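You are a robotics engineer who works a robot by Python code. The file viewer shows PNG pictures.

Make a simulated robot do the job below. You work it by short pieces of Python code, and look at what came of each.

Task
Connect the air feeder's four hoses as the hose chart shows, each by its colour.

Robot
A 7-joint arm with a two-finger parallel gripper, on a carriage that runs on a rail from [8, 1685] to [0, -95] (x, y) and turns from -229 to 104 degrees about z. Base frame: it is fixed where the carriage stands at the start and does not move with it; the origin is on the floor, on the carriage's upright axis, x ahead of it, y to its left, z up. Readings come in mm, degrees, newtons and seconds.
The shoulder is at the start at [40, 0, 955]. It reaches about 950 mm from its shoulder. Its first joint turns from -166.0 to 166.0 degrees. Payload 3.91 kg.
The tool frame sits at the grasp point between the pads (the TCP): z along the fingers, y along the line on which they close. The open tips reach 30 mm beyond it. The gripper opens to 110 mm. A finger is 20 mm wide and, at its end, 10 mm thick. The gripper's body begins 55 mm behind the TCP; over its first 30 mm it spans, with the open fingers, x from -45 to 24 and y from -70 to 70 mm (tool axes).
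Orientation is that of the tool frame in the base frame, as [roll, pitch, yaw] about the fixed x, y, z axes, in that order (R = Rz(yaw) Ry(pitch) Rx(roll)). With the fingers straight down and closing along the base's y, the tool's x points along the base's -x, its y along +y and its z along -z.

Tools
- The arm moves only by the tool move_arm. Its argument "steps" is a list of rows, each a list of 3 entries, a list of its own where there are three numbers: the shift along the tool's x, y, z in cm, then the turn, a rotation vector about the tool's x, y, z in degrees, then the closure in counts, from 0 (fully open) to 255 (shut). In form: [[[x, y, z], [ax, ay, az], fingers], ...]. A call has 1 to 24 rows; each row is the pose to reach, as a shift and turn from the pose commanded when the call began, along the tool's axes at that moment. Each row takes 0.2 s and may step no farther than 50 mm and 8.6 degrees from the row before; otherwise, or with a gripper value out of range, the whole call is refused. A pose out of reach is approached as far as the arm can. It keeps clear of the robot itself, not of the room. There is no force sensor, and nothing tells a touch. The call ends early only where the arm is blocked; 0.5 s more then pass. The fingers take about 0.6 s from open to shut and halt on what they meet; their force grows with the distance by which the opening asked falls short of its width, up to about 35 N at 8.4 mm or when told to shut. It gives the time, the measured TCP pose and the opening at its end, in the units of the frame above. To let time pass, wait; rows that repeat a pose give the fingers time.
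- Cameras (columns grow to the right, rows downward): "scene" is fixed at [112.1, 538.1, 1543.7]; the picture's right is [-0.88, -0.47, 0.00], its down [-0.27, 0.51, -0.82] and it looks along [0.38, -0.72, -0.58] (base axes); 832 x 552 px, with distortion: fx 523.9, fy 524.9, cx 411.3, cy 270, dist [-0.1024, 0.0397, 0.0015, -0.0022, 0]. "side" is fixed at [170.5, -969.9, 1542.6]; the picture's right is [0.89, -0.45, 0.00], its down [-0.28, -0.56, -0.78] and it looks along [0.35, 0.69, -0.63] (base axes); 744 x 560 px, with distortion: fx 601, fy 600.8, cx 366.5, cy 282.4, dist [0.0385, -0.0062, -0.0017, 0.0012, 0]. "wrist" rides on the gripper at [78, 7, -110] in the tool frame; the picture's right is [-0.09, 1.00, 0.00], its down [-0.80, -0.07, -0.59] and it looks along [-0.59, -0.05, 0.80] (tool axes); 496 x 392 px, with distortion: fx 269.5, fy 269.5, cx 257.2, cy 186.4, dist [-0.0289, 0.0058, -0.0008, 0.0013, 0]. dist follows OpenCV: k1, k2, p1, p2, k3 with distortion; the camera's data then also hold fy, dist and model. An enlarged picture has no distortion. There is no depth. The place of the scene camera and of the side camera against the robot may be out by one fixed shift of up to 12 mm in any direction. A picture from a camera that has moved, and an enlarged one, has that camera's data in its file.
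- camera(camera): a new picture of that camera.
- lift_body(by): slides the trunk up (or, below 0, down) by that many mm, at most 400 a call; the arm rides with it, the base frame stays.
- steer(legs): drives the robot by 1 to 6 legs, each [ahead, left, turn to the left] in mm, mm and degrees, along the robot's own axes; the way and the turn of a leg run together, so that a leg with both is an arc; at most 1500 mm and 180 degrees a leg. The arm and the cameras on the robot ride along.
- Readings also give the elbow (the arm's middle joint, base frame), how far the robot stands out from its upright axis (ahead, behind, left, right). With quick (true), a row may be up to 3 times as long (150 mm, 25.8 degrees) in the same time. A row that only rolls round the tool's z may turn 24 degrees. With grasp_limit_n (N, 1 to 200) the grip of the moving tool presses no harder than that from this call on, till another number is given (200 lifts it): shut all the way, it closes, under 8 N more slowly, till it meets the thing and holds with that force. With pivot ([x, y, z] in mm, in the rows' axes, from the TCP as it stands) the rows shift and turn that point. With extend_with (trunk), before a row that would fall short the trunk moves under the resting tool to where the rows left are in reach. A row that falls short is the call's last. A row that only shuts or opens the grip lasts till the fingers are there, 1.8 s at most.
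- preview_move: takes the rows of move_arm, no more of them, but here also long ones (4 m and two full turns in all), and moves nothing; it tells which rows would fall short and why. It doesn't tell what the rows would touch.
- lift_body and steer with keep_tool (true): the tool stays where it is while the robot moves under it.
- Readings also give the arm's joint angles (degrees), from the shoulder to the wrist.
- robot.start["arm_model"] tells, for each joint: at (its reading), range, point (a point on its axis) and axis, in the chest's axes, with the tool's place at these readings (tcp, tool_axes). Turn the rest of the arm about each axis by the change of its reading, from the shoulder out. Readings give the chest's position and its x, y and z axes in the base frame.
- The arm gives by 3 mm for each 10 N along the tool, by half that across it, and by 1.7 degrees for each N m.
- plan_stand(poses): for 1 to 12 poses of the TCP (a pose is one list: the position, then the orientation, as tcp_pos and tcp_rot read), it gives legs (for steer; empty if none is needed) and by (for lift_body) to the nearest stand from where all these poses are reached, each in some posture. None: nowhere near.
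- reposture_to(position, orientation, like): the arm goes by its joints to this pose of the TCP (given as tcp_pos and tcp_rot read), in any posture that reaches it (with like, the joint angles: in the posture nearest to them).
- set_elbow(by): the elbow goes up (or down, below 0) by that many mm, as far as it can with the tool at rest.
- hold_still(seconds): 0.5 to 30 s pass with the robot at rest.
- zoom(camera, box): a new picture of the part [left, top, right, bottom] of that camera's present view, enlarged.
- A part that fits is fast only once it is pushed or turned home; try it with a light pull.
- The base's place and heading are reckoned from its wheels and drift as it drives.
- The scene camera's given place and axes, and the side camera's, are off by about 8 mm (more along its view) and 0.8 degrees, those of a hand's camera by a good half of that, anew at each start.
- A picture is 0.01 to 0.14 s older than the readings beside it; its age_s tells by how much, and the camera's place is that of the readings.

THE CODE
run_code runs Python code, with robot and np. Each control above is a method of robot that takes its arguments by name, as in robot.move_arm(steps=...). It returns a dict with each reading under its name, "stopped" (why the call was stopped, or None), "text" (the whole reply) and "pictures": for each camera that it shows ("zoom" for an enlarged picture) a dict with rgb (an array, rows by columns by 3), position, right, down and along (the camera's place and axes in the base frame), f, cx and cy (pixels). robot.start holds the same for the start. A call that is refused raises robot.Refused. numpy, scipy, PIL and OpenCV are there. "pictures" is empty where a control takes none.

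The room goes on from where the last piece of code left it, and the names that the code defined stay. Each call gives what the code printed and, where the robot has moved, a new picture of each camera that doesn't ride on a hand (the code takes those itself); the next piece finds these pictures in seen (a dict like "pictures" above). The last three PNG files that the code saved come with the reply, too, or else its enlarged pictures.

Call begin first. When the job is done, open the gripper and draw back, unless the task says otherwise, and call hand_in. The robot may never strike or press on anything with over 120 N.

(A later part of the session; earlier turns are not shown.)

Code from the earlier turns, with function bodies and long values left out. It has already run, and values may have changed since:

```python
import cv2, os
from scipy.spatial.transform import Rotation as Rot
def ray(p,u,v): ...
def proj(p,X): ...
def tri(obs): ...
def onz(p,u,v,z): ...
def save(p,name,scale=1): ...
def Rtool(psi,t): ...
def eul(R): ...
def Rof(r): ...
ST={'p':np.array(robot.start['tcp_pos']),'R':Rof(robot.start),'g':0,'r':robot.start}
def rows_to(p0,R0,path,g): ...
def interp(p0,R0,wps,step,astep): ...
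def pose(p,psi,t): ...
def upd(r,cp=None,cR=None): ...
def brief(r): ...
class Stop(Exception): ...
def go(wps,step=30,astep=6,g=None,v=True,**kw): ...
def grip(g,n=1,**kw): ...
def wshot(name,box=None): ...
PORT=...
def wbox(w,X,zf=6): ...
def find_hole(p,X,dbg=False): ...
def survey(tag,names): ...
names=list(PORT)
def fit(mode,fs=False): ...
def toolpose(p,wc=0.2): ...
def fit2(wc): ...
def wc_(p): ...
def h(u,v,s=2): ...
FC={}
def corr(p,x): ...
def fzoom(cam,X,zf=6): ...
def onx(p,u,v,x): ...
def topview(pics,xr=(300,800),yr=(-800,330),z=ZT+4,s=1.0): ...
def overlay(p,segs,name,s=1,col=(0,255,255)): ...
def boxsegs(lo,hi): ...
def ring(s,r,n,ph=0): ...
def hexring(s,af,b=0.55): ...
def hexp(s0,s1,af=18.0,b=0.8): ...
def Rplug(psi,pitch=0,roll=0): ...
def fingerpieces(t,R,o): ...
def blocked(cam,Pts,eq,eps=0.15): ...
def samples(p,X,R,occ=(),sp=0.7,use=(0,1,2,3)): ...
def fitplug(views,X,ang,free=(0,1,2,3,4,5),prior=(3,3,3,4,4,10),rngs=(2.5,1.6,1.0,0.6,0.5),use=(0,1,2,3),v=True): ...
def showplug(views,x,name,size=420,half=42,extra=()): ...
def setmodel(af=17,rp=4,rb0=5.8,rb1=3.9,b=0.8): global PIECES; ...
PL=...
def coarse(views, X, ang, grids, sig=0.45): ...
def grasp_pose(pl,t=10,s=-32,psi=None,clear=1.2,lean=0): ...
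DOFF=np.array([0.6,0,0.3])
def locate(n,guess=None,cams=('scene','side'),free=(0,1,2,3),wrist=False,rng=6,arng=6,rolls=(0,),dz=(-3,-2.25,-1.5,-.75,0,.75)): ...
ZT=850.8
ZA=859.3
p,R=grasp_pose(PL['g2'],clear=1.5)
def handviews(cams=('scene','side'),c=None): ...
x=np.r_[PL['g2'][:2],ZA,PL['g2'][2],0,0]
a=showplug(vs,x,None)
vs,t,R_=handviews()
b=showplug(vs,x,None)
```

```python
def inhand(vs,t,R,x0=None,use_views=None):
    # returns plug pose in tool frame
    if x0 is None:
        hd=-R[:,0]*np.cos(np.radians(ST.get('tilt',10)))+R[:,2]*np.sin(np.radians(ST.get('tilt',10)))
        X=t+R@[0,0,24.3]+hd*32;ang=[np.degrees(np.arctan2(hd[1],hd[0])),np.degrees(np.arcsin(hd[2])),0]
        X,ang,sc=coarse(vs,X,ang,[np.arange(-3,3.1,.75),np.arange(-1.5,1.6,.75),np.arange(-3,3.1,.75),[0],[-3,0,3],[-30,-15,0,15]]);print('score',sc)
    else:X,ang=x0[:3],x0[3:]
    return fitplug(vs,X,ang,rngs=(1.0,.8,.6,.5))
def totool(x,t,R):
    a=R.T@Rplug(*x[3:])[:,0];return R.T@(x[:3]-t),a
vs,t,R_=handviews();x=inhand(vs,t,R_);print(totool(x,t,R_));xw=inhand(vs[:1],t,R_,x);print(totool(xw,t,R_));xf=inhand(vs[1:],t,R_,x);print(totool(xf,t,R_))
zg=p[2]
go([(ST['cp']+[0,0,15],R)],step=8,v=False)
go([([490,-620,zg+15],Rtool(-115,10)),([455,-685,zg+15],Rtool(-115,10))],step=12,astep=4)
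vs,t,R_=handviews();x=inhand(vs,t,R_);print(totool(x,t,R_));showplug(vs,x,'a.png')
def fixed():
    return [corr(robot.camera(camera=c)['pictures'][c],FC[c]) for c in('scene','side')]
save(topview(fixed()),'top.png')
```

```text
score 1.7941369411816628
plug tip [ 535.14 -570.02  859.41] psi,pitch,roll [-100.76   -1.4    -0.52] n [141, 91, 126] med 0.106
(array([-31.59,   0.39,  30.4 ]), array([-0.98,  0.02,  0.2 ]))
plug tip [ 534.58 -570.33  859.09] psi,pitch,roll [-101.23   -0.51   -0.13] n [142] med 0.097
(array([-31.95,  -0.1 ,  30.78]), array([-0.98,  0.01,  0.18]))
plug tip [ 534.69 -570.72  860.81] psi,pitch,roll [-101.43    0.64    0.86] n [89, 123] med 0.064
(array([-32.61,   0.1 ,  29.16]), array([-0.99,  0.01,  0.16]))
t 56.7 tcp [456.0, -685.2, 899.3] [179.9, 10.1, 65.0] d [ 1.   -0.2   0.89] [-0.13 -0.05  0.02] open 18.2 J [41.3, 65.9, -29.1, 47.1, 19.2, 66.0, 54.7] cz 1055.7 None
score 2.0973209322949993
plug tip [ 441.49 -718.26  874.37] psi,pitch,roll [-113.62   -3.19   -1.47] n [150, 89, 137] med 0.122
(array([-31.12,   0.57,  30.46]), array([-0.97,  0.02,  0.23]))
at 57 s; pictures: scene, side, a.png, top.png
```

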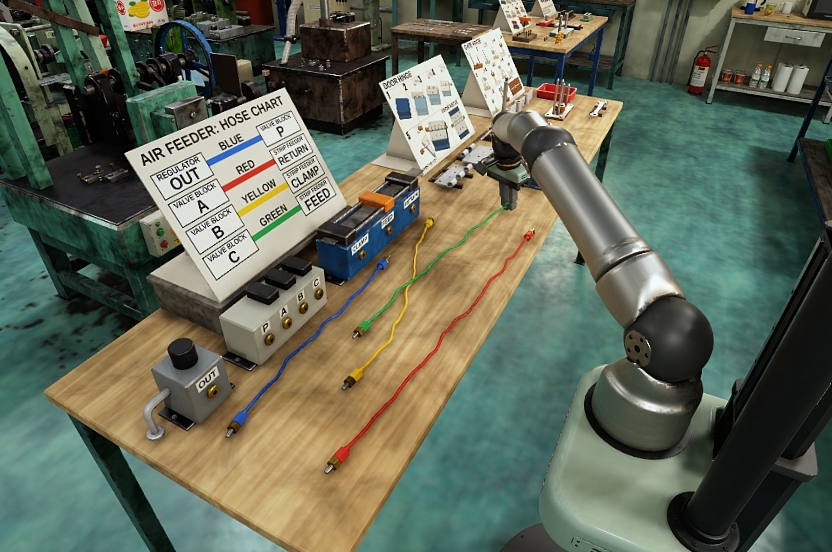

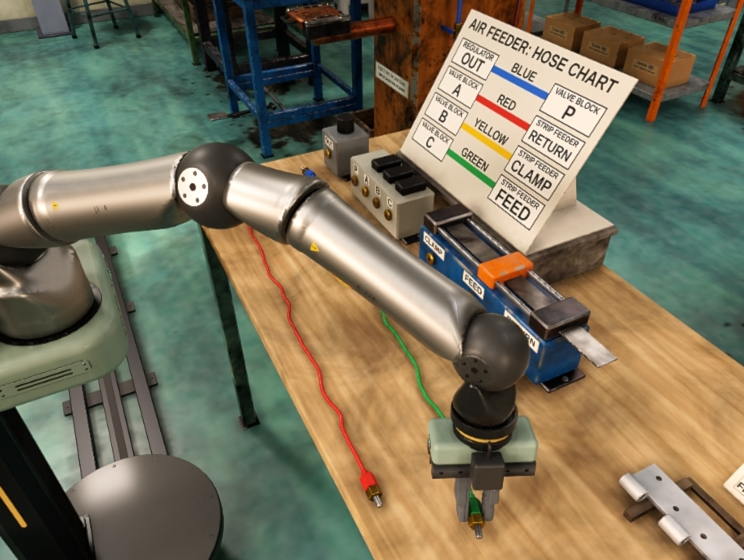

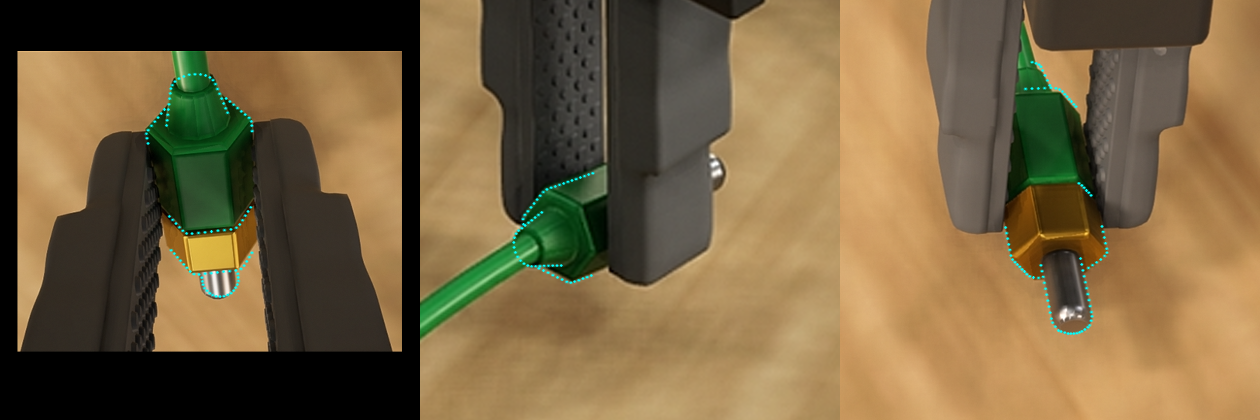

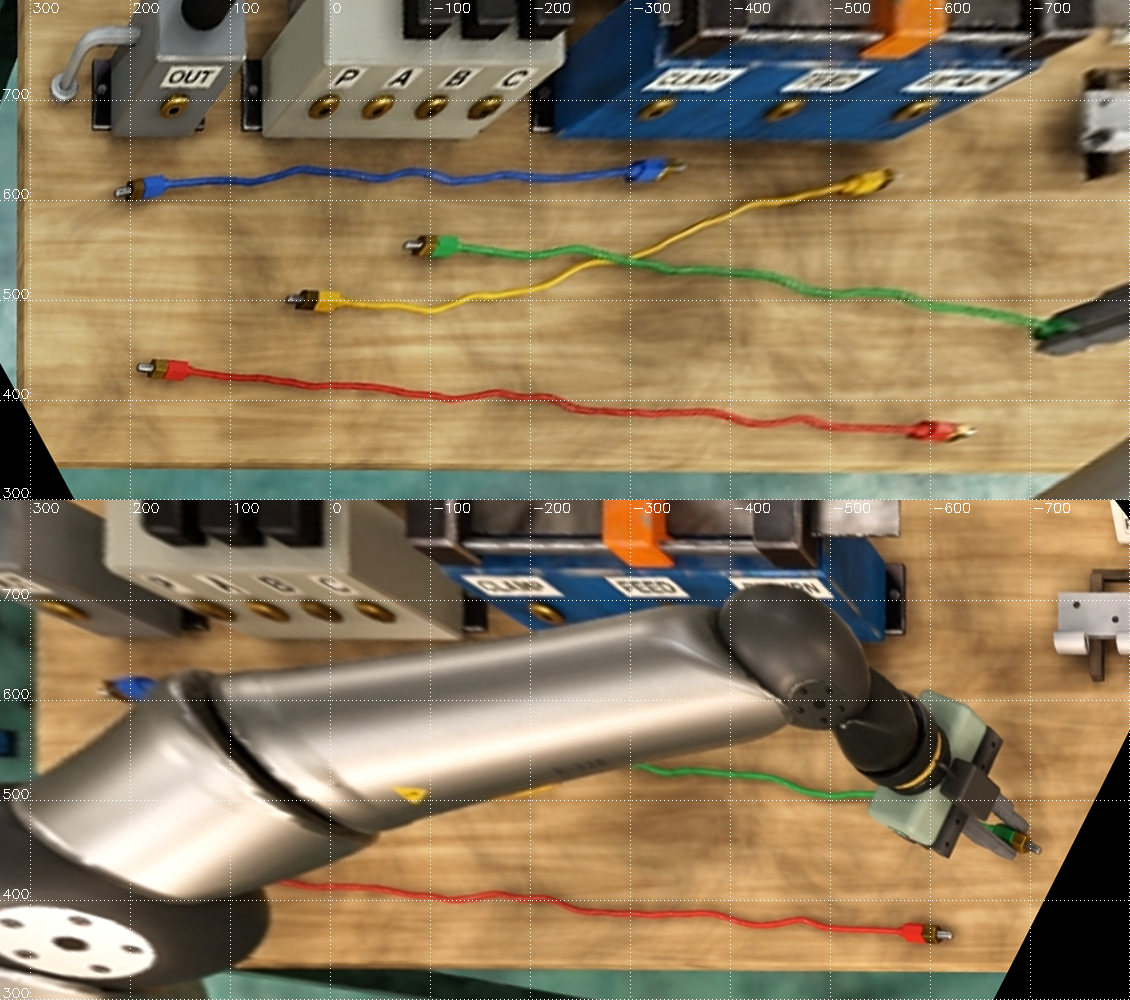

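```python
go([([457,-686,zg+8],Rtool(-104,10)),([457,-684,zg+0.3],Rtool(-104,10))],step=5,astep=4,v=False)
grip(170);go([(ST['cp']+[0,0,60],ST['cR']),([500,-520,1030],Rtool(-60,10))],step=30)
BOX=[([660,141,850],[742,221,945]),([681,160,940],[723,202,981]),([658.5,-139,850],[742,72,943]),([674,-125,940],[737,10,962]),([656,-554,850],[740,-222,945]),([659,-552,940],[737,-225,969]),([690,-620,940],[725,-550,955])]
for n in names:BOX.append((PORT[n]+[0,-11.5,-11.5],PORT[n]+[10,11.5,11.5]))
def boxpts(lo,hi,sp=4):
    ax=[np.linspace(a,b,max(2,int(abs(b-a)/sp)+1)) for a,b in zip(lo,hi)]
    return np.stack(np.meshgrid(*ax),-1).reshape(-1,3)
BODY=np.vstack([boxpts([-24,-55,-72],[24,55,-55]),boxpts([-23,-51,-105],[23,51,-72],6),boxpts([-45,-17,-108],[-24,17,-68]),boxpts([-42,-42,-230],[42,42,-105],10),boxpts([68,-12,-145],[112,26,-100],8)])
def gpts(o):
    F=np.vstack([boxpts([-10,o/2,8],[10,o/2+10,30],3),boxpts([-10,o/2,-55],[10,o/2+15,8],4)])
    return np.vstack([BODY,F,F*[1,-1,1]])
def clear(p,R,o=37):
    W=p+gpts(o)@R.T;d=[]
    for lo,hi in BOX:
        q=np.maximum(np.array(lo)-W,W-np.array(hi));d.append((np.linalg.norm(np.maximum(q,0),axis=1)+np.minimum(q.max(1),0)).min())
    return round(min(d),1),round(W[:,2].min()-ZT,1)
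x,vs=locate('y2',rolls=(-20,-10,0,10,20,30),free=(0,1,2,3,5),rng=6,arng=9);showplug(vs,x,'a.png')
for n,opts in(('y2',[(None,10,0),(None,0,0),(None,0,8),(None,10,8),(None,10,-8),(None,-15,0),(-65,15,0),(-55,20,0),(-50,25,0),(-65,15,5),(-65,15,-5),(-110,-20,0),(-120,-20,0)]),('b1',[(None,0,0),(None,0,8),(None,0,-8),(None,10,-8),(80,15,0),(70,20,0),(65,25,0),(80,15,-5),(75,15,-6),(120,-15,0),(130,-20,0)])):
    for psi,t,l in opts:
        p,R=grasp_pose(PL[n],t=t,psi=psi,lean=l);print(n,psi,t,l,p,clear(p,R,36 if psi is None else 46))
```

```text
opening 36.0
t 61.2 tcp [501.0, -519.5, 1028.9] [179.9, 10.2, 120.1] d [ 1.   0.5 -1.1] [-0.12 -0.19  0.12] open 36.0 J [30.2, 36.3, -17.8, 79.0, 9.2, 56.4, 11.6] cz 1055.7 None
y2 score 2.06 plug tip [ 618.92 -557.81  859.75] psi,pitch,roll [-80.1    0.     0.13] n [231, 250] med 0.101
y2 None 10 0 [ 612.69 -522.15  883.11] (np.float64(-9.9), np.float64(1.0))
y2 None 0 0 [ 613.42 -526.29  882.  ] (np.float64(-12.0), np.float64(1.2))
y2 None 0 8 [ 609.85 -526.91  885.06] (np.float64(-1.1), np.float64(0.7))
y2 None 10 8 [ 608.87 -522.23  886.17] (np.float64(2.0), np.float64(0.5))
y2 None 10 -8 [ 616.31 -520.93  886.17] (np.float64(-15.9), np.float64(0.5))
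y2 None -15 0 [ 614.52 -532.63  883.31] (np.float64(-12.2), np.float64(0.9))
y2 -65 15 0 [ 610.7  -520.46  883.31] (np.float64(-4.9), np.float64(0.9))
y2 -55 20 0 [ 608.41 -519.14  883.27] (np.float64(0.4), np.float64(0.9))
y2 -50 25 0 [ 606.32 -517.83  882.99] (np.float64(6.4), np.float64(0.8))
y2 -65 15 5 [ 608.41 -520.93  885.22] (np.float64(0.8), np.float64(0.1))
y2 -65 15 -5 [ 612.53 -519.01  885.22] (np.float64(-11.2), np.float64(0.1))
y2 -110 -20 0 [ 610.43 -534.49  883.27] (np.float64(-2.2), np.float64(0.9))
y2 -120 -20 0 [ 609.05 -533.84  883.27] (np.float64(2.3), np.float64(0.9))
b1 None 0 0 [609.21 185.98 882.  ] (np.float64(-7.5), np.float64(1.2))
b1 None 0 8 [612.77 186.6  885.06] (np.float64(-13.1), np.float64(0.7))
b1 None 0 -8 [605.64 185.36 885.06] (np.float64(4.7), np.float64(0.7))
b1 None 10 -8 [606.31 180.62 886.17] (np.float64(1.2), np.float64(0.5))
b1 80 15 0 [608.09 179.64 883.31] (np.float64(-3.1), np.float64(0.9))
b1 70 20 0 [606.22 177.78 883.27] (np.float64(0.8), np.float64(0.9))
b1 65 25 0 [604.54 175.96 882.99] (np.float64(6.2), np.float64(0.8))
b1 80 15 -5 [605.76 179.5  885.22] (np.float64(5.4), np.float64(0.1))
b1 75 15 -6 [604.7  179.85 885.61] (np.float64(7.7), np.float64(-0.0))
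b1 120 -15 0 [605.99 191.55 883.31] (np.float64(1.9), np.float64(0.9))
b1 130 -20 0 [603.6  192.66 883.27] (np.float64(12.6), np.float64(0.9))
at 61 s; pictures: scene, side, a.png
```

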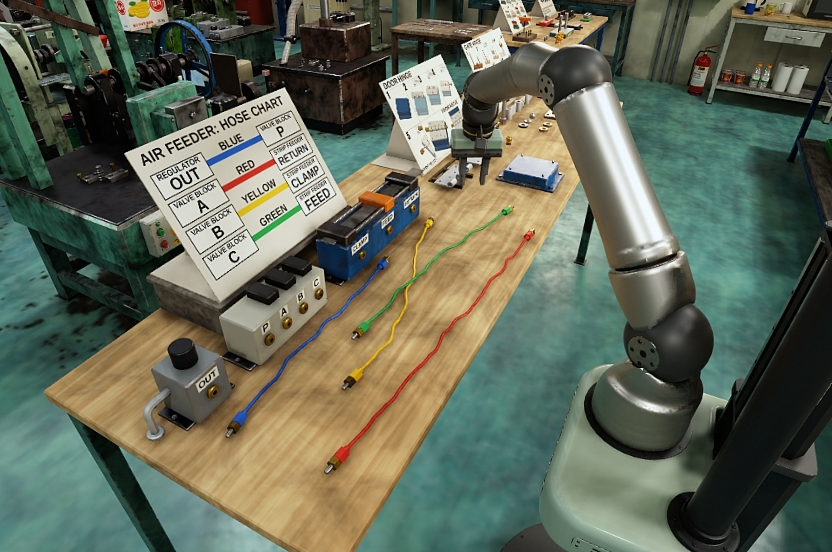

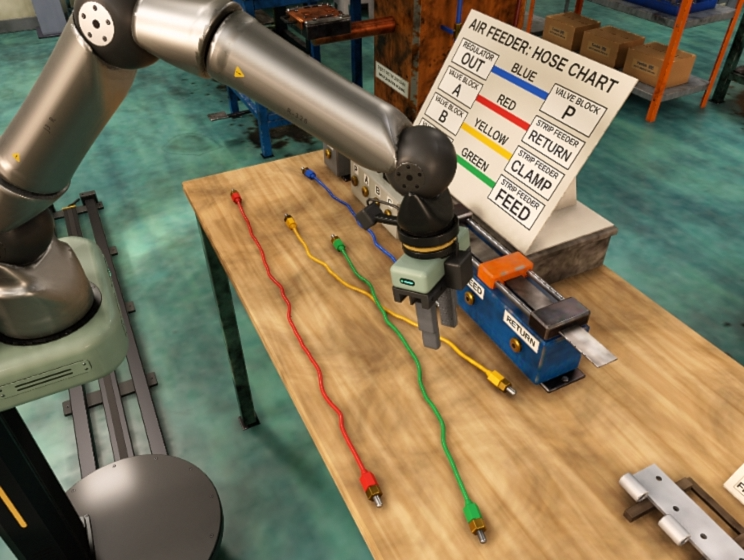

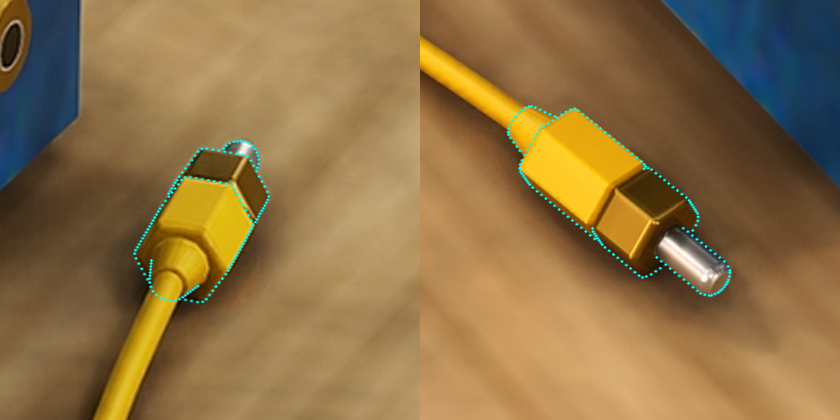

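```python
def plugclear(p,R,o,pl):
    F=np.vstack([boxpts([-10,o/2,8],[10,o/2+10,30],2),boxpts([-10,o/2,-20],[10,o/2+15,8],3)]);F=np.vstack([F,F*[1,-1,1]])
    L=(p+F@R.T-[pl[0],pl[1],ZA])@Rplug(pl[2]);r=np.hypot(L[:,1],L[:,2]);d=[]
    for s0,s1,rr,dz in((-14,0,4,0),(-46,-14,9.8,0),(-54,-46,6,0),(-110,-54,7,0)):
        a=np.maximum(s0-L[:,0],L[:,0]-s1);b=r-rr;d.append((np.hypot(np.maximum(a,0),np.maximum(b,0))+np.minimum(np.maximum(a,b),0)).min())
    return round(min(d),1)
def nudge_search(n,sg,psis):
    pl=PL[n];out=[]
    for psi in psis:
      for t in(20,25,30):
        for s in(-22,-28,-34):
            R=Rtool(psi,t);c=np.array([pl[0],pl[1],0])+Rplug(pl[2])@[s,0,0];o=80
            for dx in(19,21,23,25):
                f=c+[dx,0,0];p=f-R@[0,sg*(o/2+5),27];p[2]=ZT+2.5+30*np.cos(np.radians(t))+9*np.sin(np.radians(t))
                a=clear(p,R,o)[0];b=plugclear(p,R,o,pl);out.append((min(a,b+2),psi,t,s,dx,a,b,p))
    out.sort(key=lambda q:-q[0]);return out
oy=nudge_search('y2',1,(-30,-40,-50,-60,-70))
for q in oy[:8]:print(q)
ob=nudge_search('b1',-1,(40,55,70,85,100))
for q in ob[:8]:print(q)
```

```text
(np.float64(6.2), -60, 20, -22, 23, np.float64(6.2), np.float64(4.4), array([ 594.55, -550.64,  884.57]))
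(np.float64(6.2), -60, 25, -22, 23, np.float64(6.2), np.float64(4.3), array([ 593.46, -548.76,  884.29]))
(np.float64(6.2), -60, 30, -22, 23, np.float64(6.2), np.float64(4.2), array([ 592.42, -546.95,  883.78]))
(np.float64(6.1), -70, 20, -22, 21, np.float64(6.1), np.float64(4.1), array([ 590.69, -542.85,  884.57]))
(np.float64(6.0), -70, 25, -22, 21, np.float64(6.1), np.float64(4.0), array([ 589.95, -540.81,  884.29]))
(np.float64(6.0), -70, 30, -22, 21, np.float64(6.1), np.float64(4.0), array([ 589.23, -538.84,  883.78]))
(np.float64(5.5), -50, 30, -22, 25, np.float64(5.5), np.float64(4.4), array([ 596.99, -554.72,  883.78]))
(np.float64(5.5), -70, 30, -34, 21, np.float64(5.5), np.float64(4.0), array([ 587.17, -527.02,  883.78]))
(np.float64(9.2), 85, 20, -22, 25, np.float64(9.4), np.float64(7.2), array([586.86, 190.55, 884.57]))
(np.float64(9.1), 85, 25, -22, 25, np.float64(9.5), np.float64(7.1), array([586.67, 188.38, 884.29]))
(np.float64(9.0), 85, 30, -22, 25, np.float64(9.7), np.float64(7.0), array([586.49, 186.3 , 883.78]))
(np.float64(8.7), 85, 30, -28, 25, np.float64(8.7), np.float64(7.0), array([587.52, 180.39, 883.78]))
(np.float64(8.5), 85, 25, -28, 25, np.float64(8.5), np.float64(7.1), array([587.7 , 182.47, 884.29]))
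(np.float64(8.3), 85, 20, -28, 25, np.float64(8.3), np.float64(7.2), array([587.89, 184.64, 884.57]))
(np.float64(7.9), 100, 20, -22, 21, np.float64(8.5), np.float64(5.9), array([585.78, 178.92, 884.57]))
(np.float64(7.9), 100, 20, -28, 21, np.float64(8.4), np.float64(5.9), array([586.81, 173.01, 884.57]))
at 61 s; pictures: none, as the robot has not moved
```

```python
def cnt(o):return int(round(255*(1-o/110)))
def pathclear(wps,o):
    return min(clear(p,R,o)[0] for p,R in interp(ST['cp'],ST['cR'],wps,10,4))
R=Rtool(-72,20);pl=PL['y2'];c=np.array([pl[0],pl[1],0])+Rplug(pl[2])@[-26,0,0];p=c+[20.5,0,0]-R@[0,45,27];p[2]=884.8
print(p,clear(p,R,80),plugclear(p,R,80,pl))
wps=[(p+[-5,0,110],R),(p+[0,0,30],R)];print(pathclear(wps,80))
go([(q-DOFF,r_) for q,r_ in wps],g=cnt(80),step=20)
vs,t,R_=handviews(c=c+[0,0,ZA]);save(vs[2],'a.png');save(wshot('tmp'),'b.png',2)
```

```text
[ 589.3  -537.32  884.8 ] (np.float64(5.6), np.float64(2.4)) 4.0
5.6
t 63.7 tcp [589.7, -537.8, 914.1] [-179.9, 19.8, 107.9] d [ 1.   -0.48 -0.4 ] [ 0.16  0.15 -0.13] open 79.6 J [23.1, 53.8, -22.6, 69.2, 8.8, 43.4, 32.1] cz 1055.7 None
at 64 s; pictures: scene, side, a.png, b.png
```

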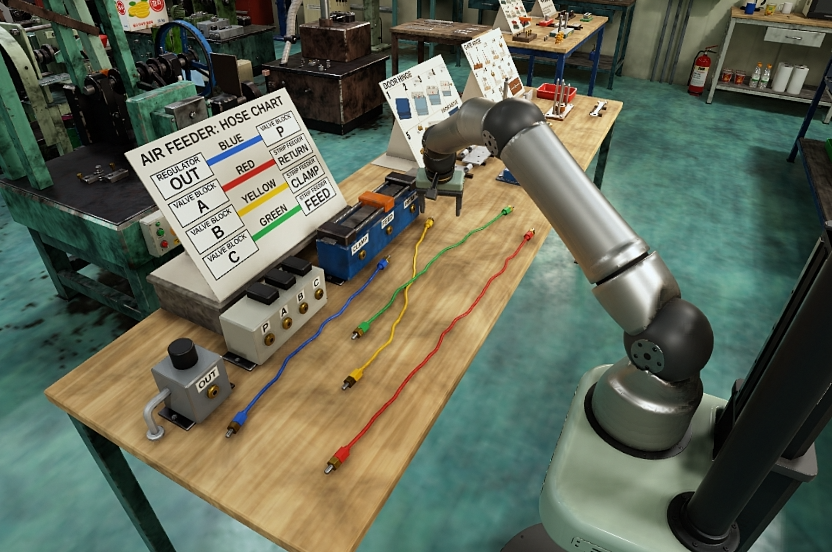

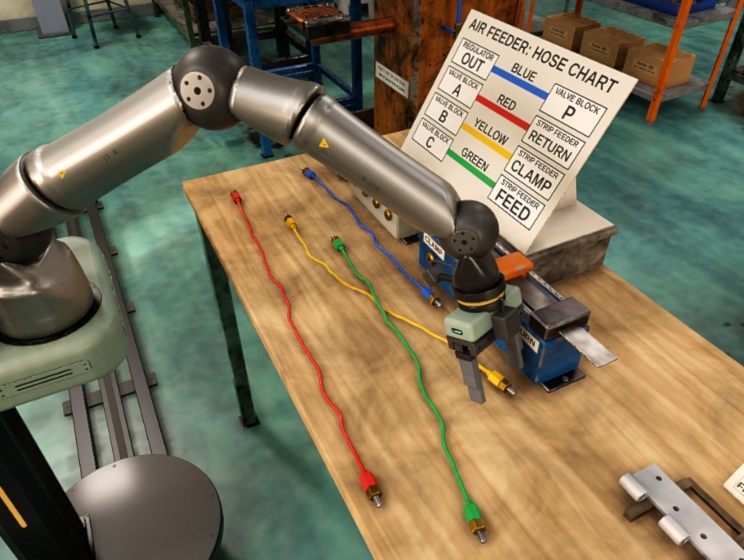

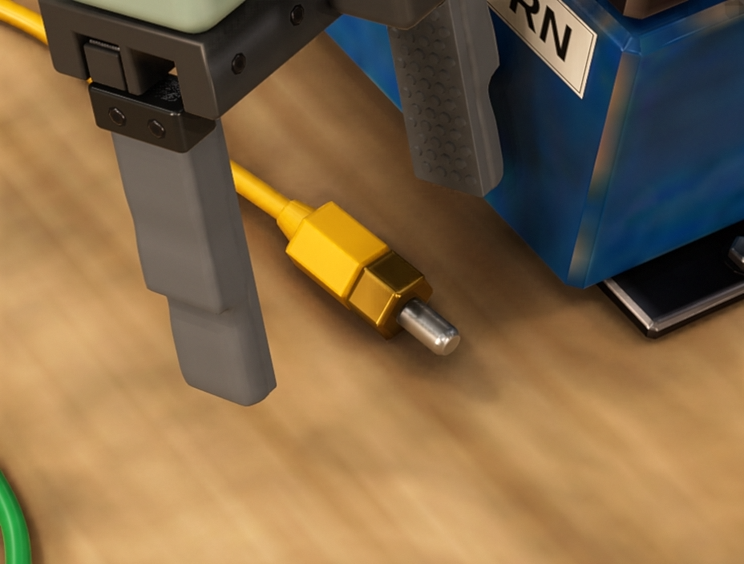

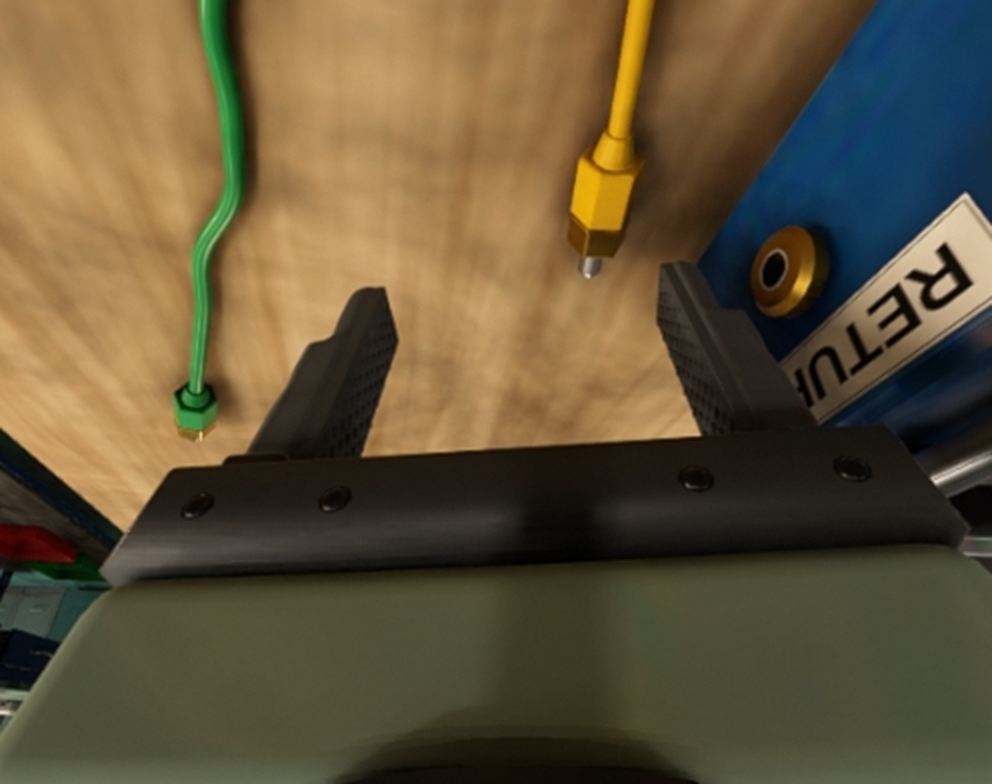

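```python
go([(p-DOFF,R)],step=8)
go([(p-DOFF+[-15,0,0],R),(p-DOFF+[-46,3,0],Rtool(-85,20))],step=5,astep=3)
go([(ST['cp']+[8,0,2],ST['cR']),(ST['cp']+[15,15,70],Rtool(-85,10))],step=15,v=False)
x,vs=locate('y2',[573,-555,-90],cams=('side',),wrist=True,rolls=(-15,0,15,30),free=(0,1,2,3,5),rng=12,arng=15,dz=(0,));showplug(vs,x,'a.png')
```

```text
t 64.8 tcp [588.9, -537.9, 885.2] [-179.9, 19.8, 107.9] d [ 0.2  -0.58  0.7 ] [ 0.16  0.15 -0.13] open 79.6 J [23.3, 56.1, -22.1, 69.8, 9.2, 40.5, 32.3] cz 1055.7 None
t 67.1 tcp [543.3, -534.6, 885.0] [-179.8, 20.2, 95.3] d [ 0.6  -0.28  0.5 ] [-0.22  0.17  0.23] open 79.7 J [19.9, 53.2, -27.8, 78.3, 10.4, 38.9, 42.5] cz 1055.7 None
y2 score 1.93 plug tip [ 573.56 -567.19  860.16] psi,pitch,roll [-87.89   0.     0.08] n [240, 240] med 0.202
at 69 s; pictures: scene, side, a.png
```

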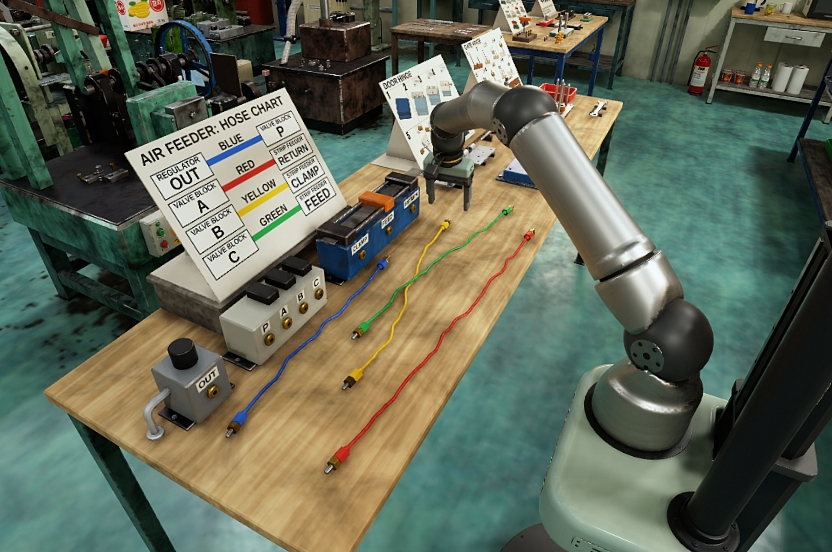

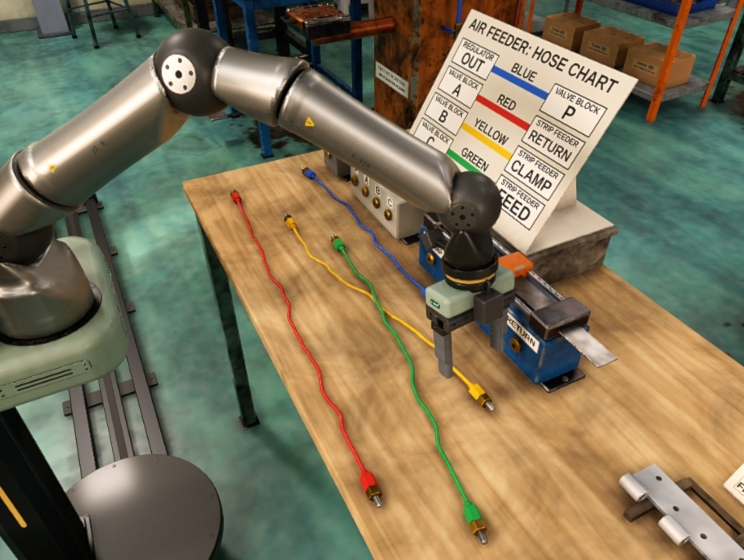

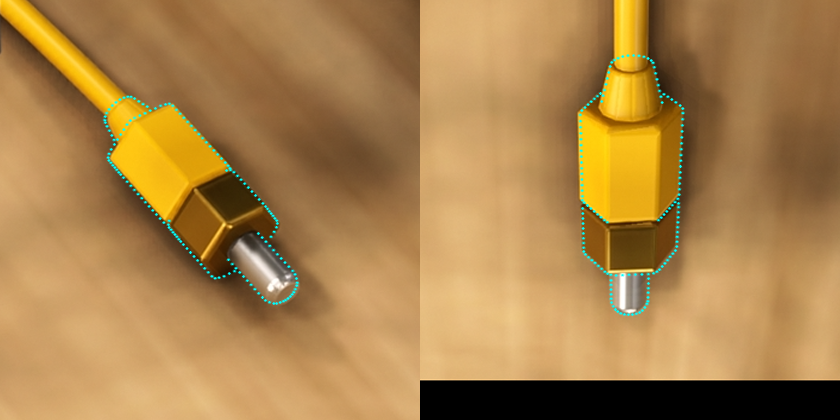

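```python
def pick(n,t=10,s=-32,o=36,hover=40,cl=1.5):
    ST['tilt']=t;p,R=grasp_pose(PL[n],t=t,s=s,clear=cl);p=p-DOFF
    wps=[(p+[0,0,hover],R),(p+[0,0,10],R),(p,R)];c=pathclear(wps,o);print('clearance',c)
    assert c>3
    go(wps[:1],g=cnt(o),step=25,v=False);go(wps[1:2],step=15,v=False);go(wps[2:],step=5)
    grip(255);ST['zg']=p[2];return p,R
p,R=pick('y2',t=14)
go([(p+[0,0,12],R)],step=6,v=False)
go([([562,-628,p[2]+12],Rtool(-90,14)),([562,-627,p[2]+0.5],Rtool(-88,14))],step=10)
grip(170);go([(ST['cp']+[-10,20,60],ST['cR']),([480,-450,1050],Rtool(-40,10)),([380,-350,1120],Rtool(0,10))],step=35,astep=8)
save(topview(fixed()),'top.png')
```

```text
clearance 29.1
t 71.3 tcp [573.6, -528.1, 883.3] [179.9, 14.0, 92.2] d [2.04 1.06 0.01] [ 0.   -0.1   0.12] open 36.3 J [22.6, 57.4, -25.2, 67.3, 13.1, 49.7, 44.9] cz 1055.7 None
opening 18.4
t 75.4 tcp [563.7, -627.9, 884.6] [179.9, 14.1, 91.9] d [ 1.7  -0.9   0.81] [-0.1  -0.1  -0.08] open 18.4 J [33.9, 67.6, -24.0, 44.9, 13.8, 59.7, 40.5] cz 1055.7 None
opening 36.6
t 79.5 tcp [379.2, -350.1, 1118.4] [179.9, 10.0, -179.9] d [-0.8 -0.1 -1.6] [0.1  0.   0.12] open 36.6 J [34.1, 2.6, -6.0, 111.5, 8.0, 58.5, -44.0] cz 1055.7 None
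at 79 s; pictures: scene, side, top.png
```

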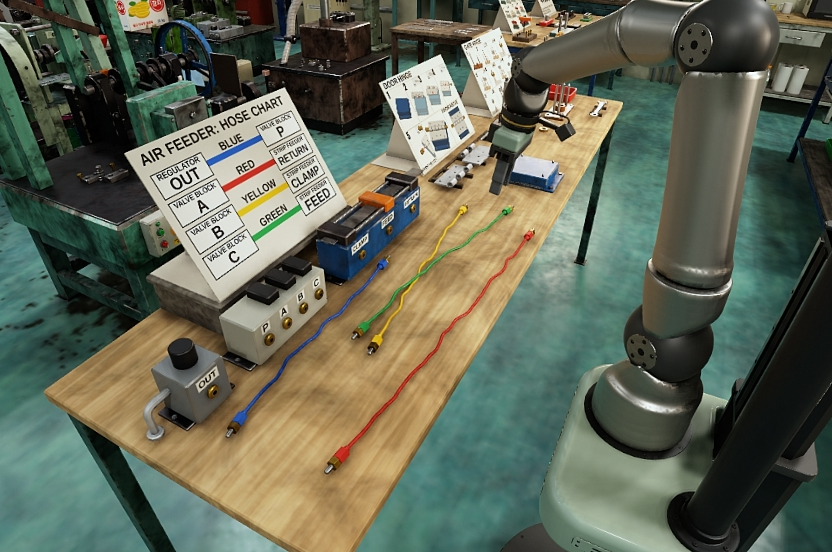

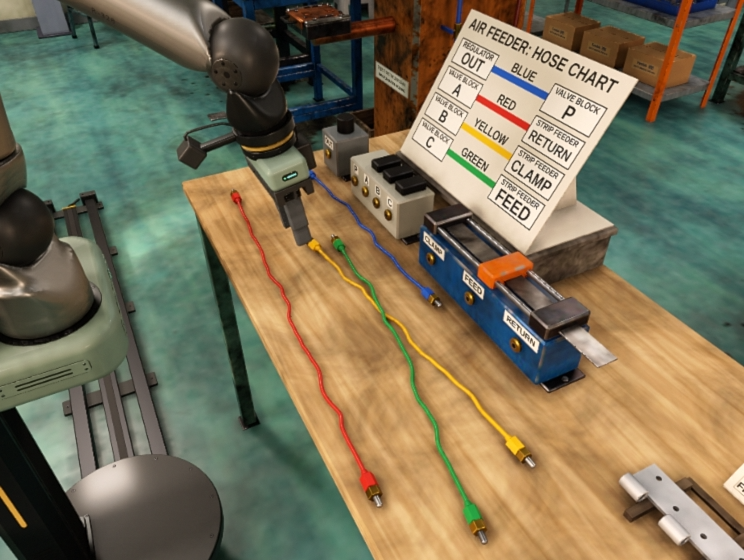

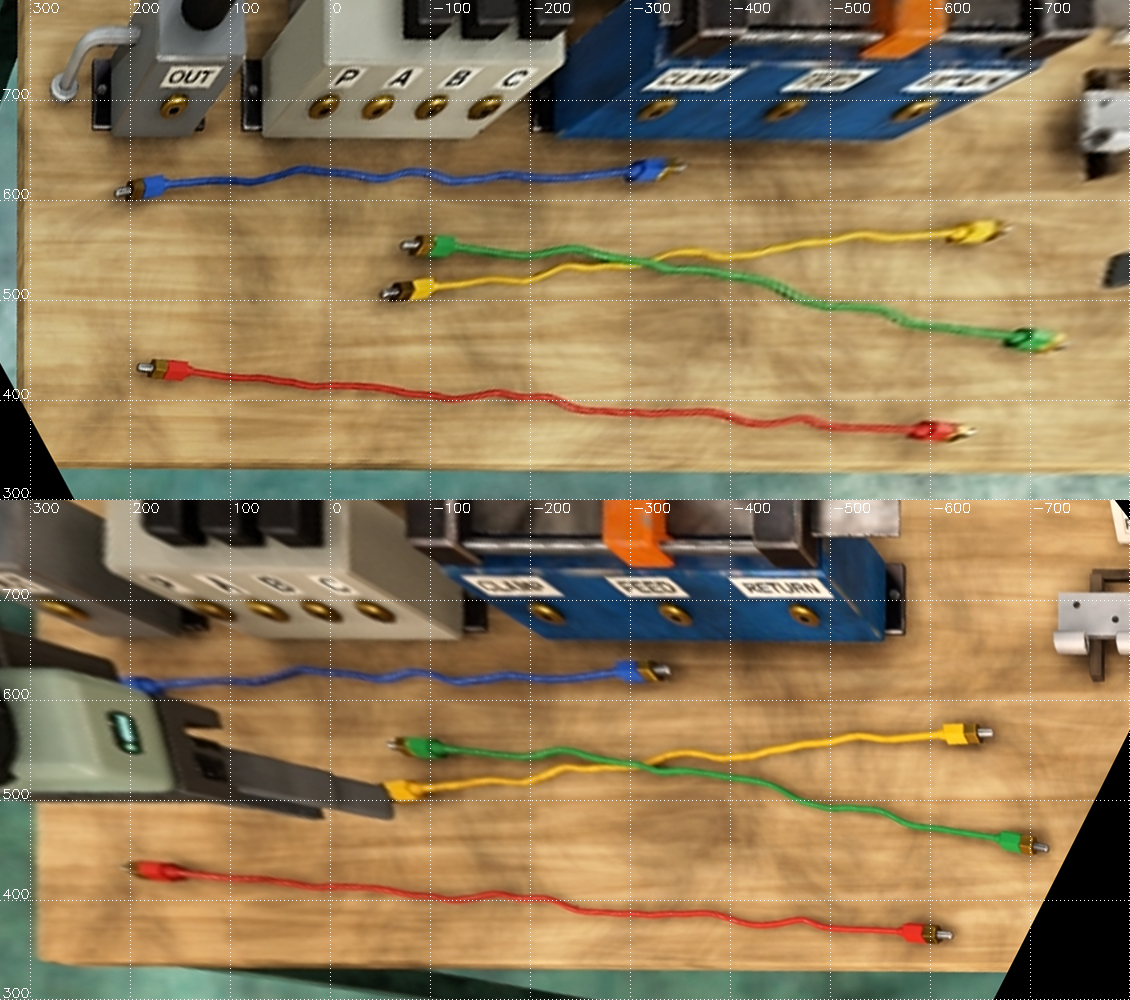

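```python
R=Rtool(90,15);pl=PL['b1'];c=np.array([pl[0],pl[1],0])+Rplug(pl[2])@[-28,0,0];p=c+[22,0,0]-R@[0,-45,27];p[2]=884.8
print(p,clear(p,R,80),plugclear(p,R,80,pl))
wps=[([480,0,1080],Rtool(40,10)),(p+[-15,0,120],R),(p+[0,0,30],R),(p,R)];print(pathclear(wps,80))
assert pathclear(wps,80)>5 and plugclear(p,R,80,pl)>3
go([(q-DOFF,r_) for q,r_ in wps[:2]],g=cnt(80),step=40,astep=8);go([(q-DOFF,r_) for q,r_ in wps[2:]],step=12)
go([(p-DOFF+[-48,0,0],Rtool(95,15))],step=5,astep=3)
go([(ST['cp']+[8,0,2],ST['cR']),(ST['cp']+[20,-5,70],Rtool(95,10))],step=15,v=False)
x,vs=locate('b1',[563,213,103],cams=('scene',),wrist=True,rolls=(-15,0,15,30),free=(0,1,2,3,5),rng=12,arng=15,dz=(0,));showplug(vs,x,'a.png')
```

```text
[585.52 182.93 884.8 ] (np.float64(11.2), np.float64(2.4)) 5.2
11.2
t 83.3 tcp [569.6, 184.2, 1003.1] [179.8, 15.1, -89.9] d [-0.32  1.27 -1.4 ] [0.1  0.19 0.15] open 80.3 J [-3.7, 37.6, 29.0, 85.0, -4.5, 54.6, -61.3] cz 1055.8 None
t 85.9 tcp [586.4, 182.9, 885.1] [180.0, 15.1, -90.2] d [ 1.48 -0.03  0.6 ] [ 0.1 -0.  -0.2] open 80.3 J [-5.2, 48.4, 26.1, 86.3, -7.7, 42.7, -62.4] cz 1055.7 None
t 88.3 tcp [539.3, 182.8, 884.3] [180.0, 15.0, -85.1] d [ 2.38 -0.13 -0.2 ] [ 0.   0.  -0.1] open 80.3 J [-3.9, 44.2, 28.2, 95.8, -8.2, 38.8, -64.7] cz 1055.7 None
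b1 score 2.0 plug tip [559.92 211.34 859.38] psi,pitch,roll [107.71   0.     1.67] n [240, 238] med 0.166
at 90 s; pictures: scene, side, a.png
```

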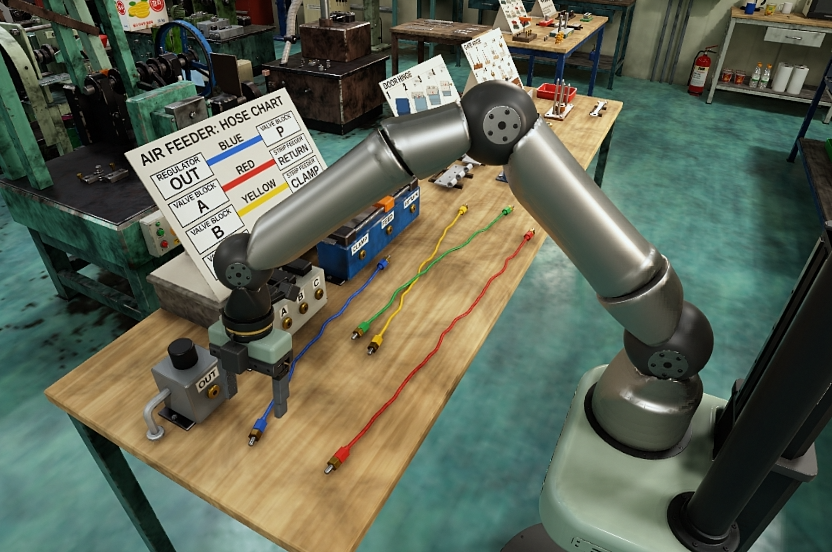

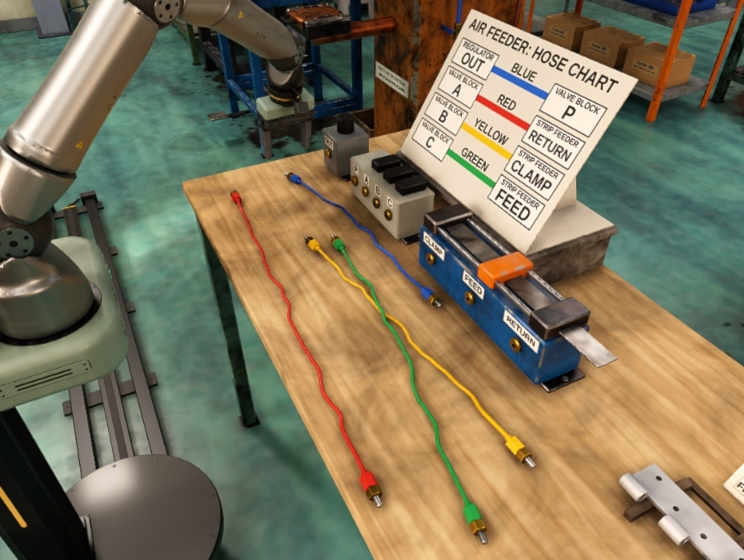

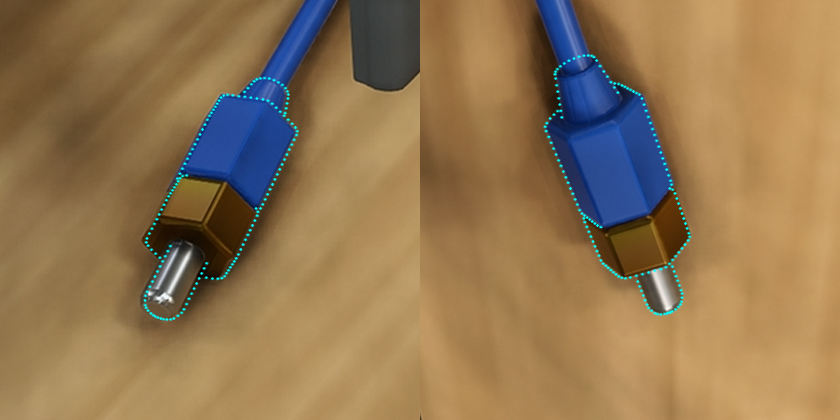

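```python
p,R=pick('b1',t=10)
go([(p+[0,0,15],R)],step=6,v=False)
go([([500,250,p[2]+25],Rtool(112,10)),([470,300,p[2]+30],Rtool(108,10))],step=12,astep=4)
save(topview(fixed()),'top.png')
```

```text
clearance 26.5
t 92.6 tcp [572.3, 175.8, 884.5] [-179.7, 10.2, -72.5] d [ 1.94 -1.    1.39] [ 0.28 -0.22 -0.27] open 35.6 J [-5.3, 48.6, 27.9, 86.3, -14.1, 48.1, -73.9] cz 1055.7 None
opening 18.3
t 97.6 tcp [472.2, 299.9, 912.0] [-180.0, 10.0, -72.0] d [ 2.2  -0.1  -1.11] [-0. -0.  0.] open 18.3 J [-19.7, 43.4, 28.4, 90.6, -13.7, 46.5, -58.4] cz 1055.7 None
at 98 s; pictures: scene, side, top.png
```

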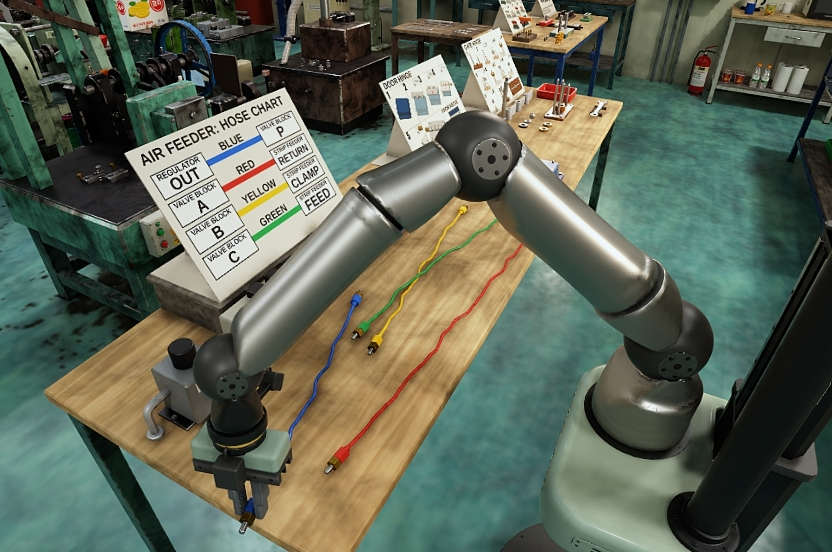

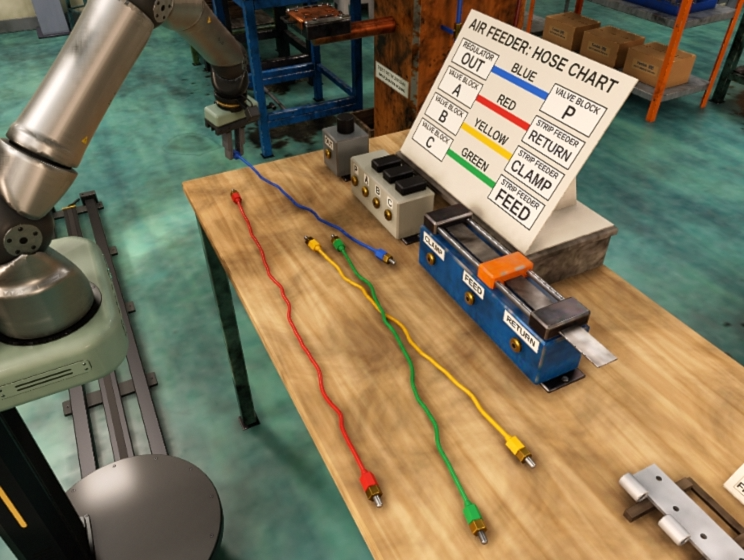

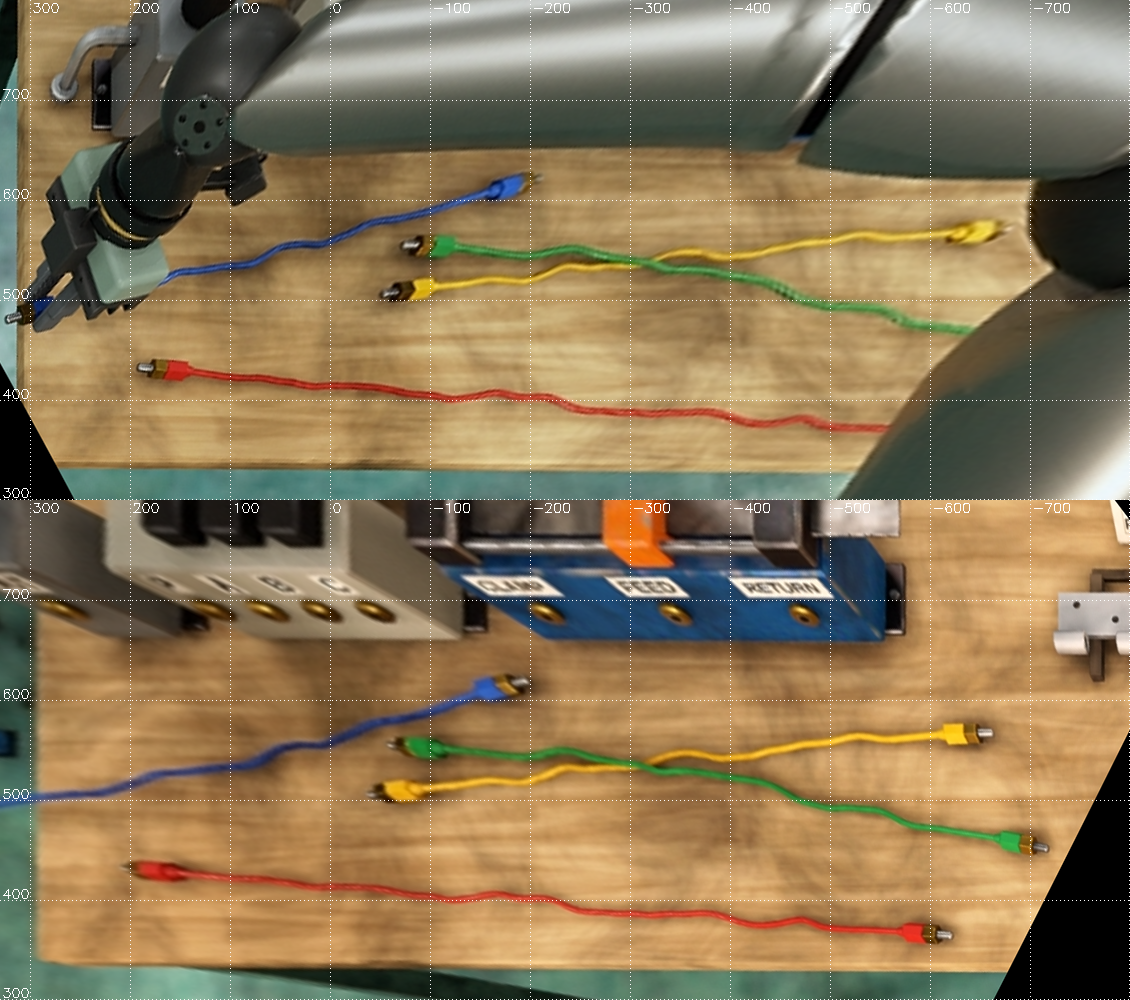

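```python
go([([440,395,925],Rtool(105,10))],step=12,astep=4)
go([([455,370,930],Rtool(65,10)),([490,310,935],Rtool(25,10)),([530,240,935],Rtool(0,10)),([565,185,930],Rtool(0,10))],step=12,astep=4)
save(topview(fixed()),'top.png')
```

```text
t 99.8 tcp [442.6, 395.1, 926.2] [-179.8, 9.7, -74.9] d [2.6 0.1 1.2] [-0.24 -0.27  0.07] open 18.3 J [-31.7, 47.4, 26.5, 79.5, -14.3, 51.3, -47.4] cz 1055.7 None
t 107.3 tcp [567.5, 185.5, 930.4] [179.9, 10.2, -179.9] d [2.5 0.5 0.4] [ 0.1  -0.2   0.12] open 18.3 J [-34.7, 38.1, -7.3, 91.7, -0.6, 41.6, 29.6] cz 1055.7 None
at 107 s; pictures: scene, side, top.png
```

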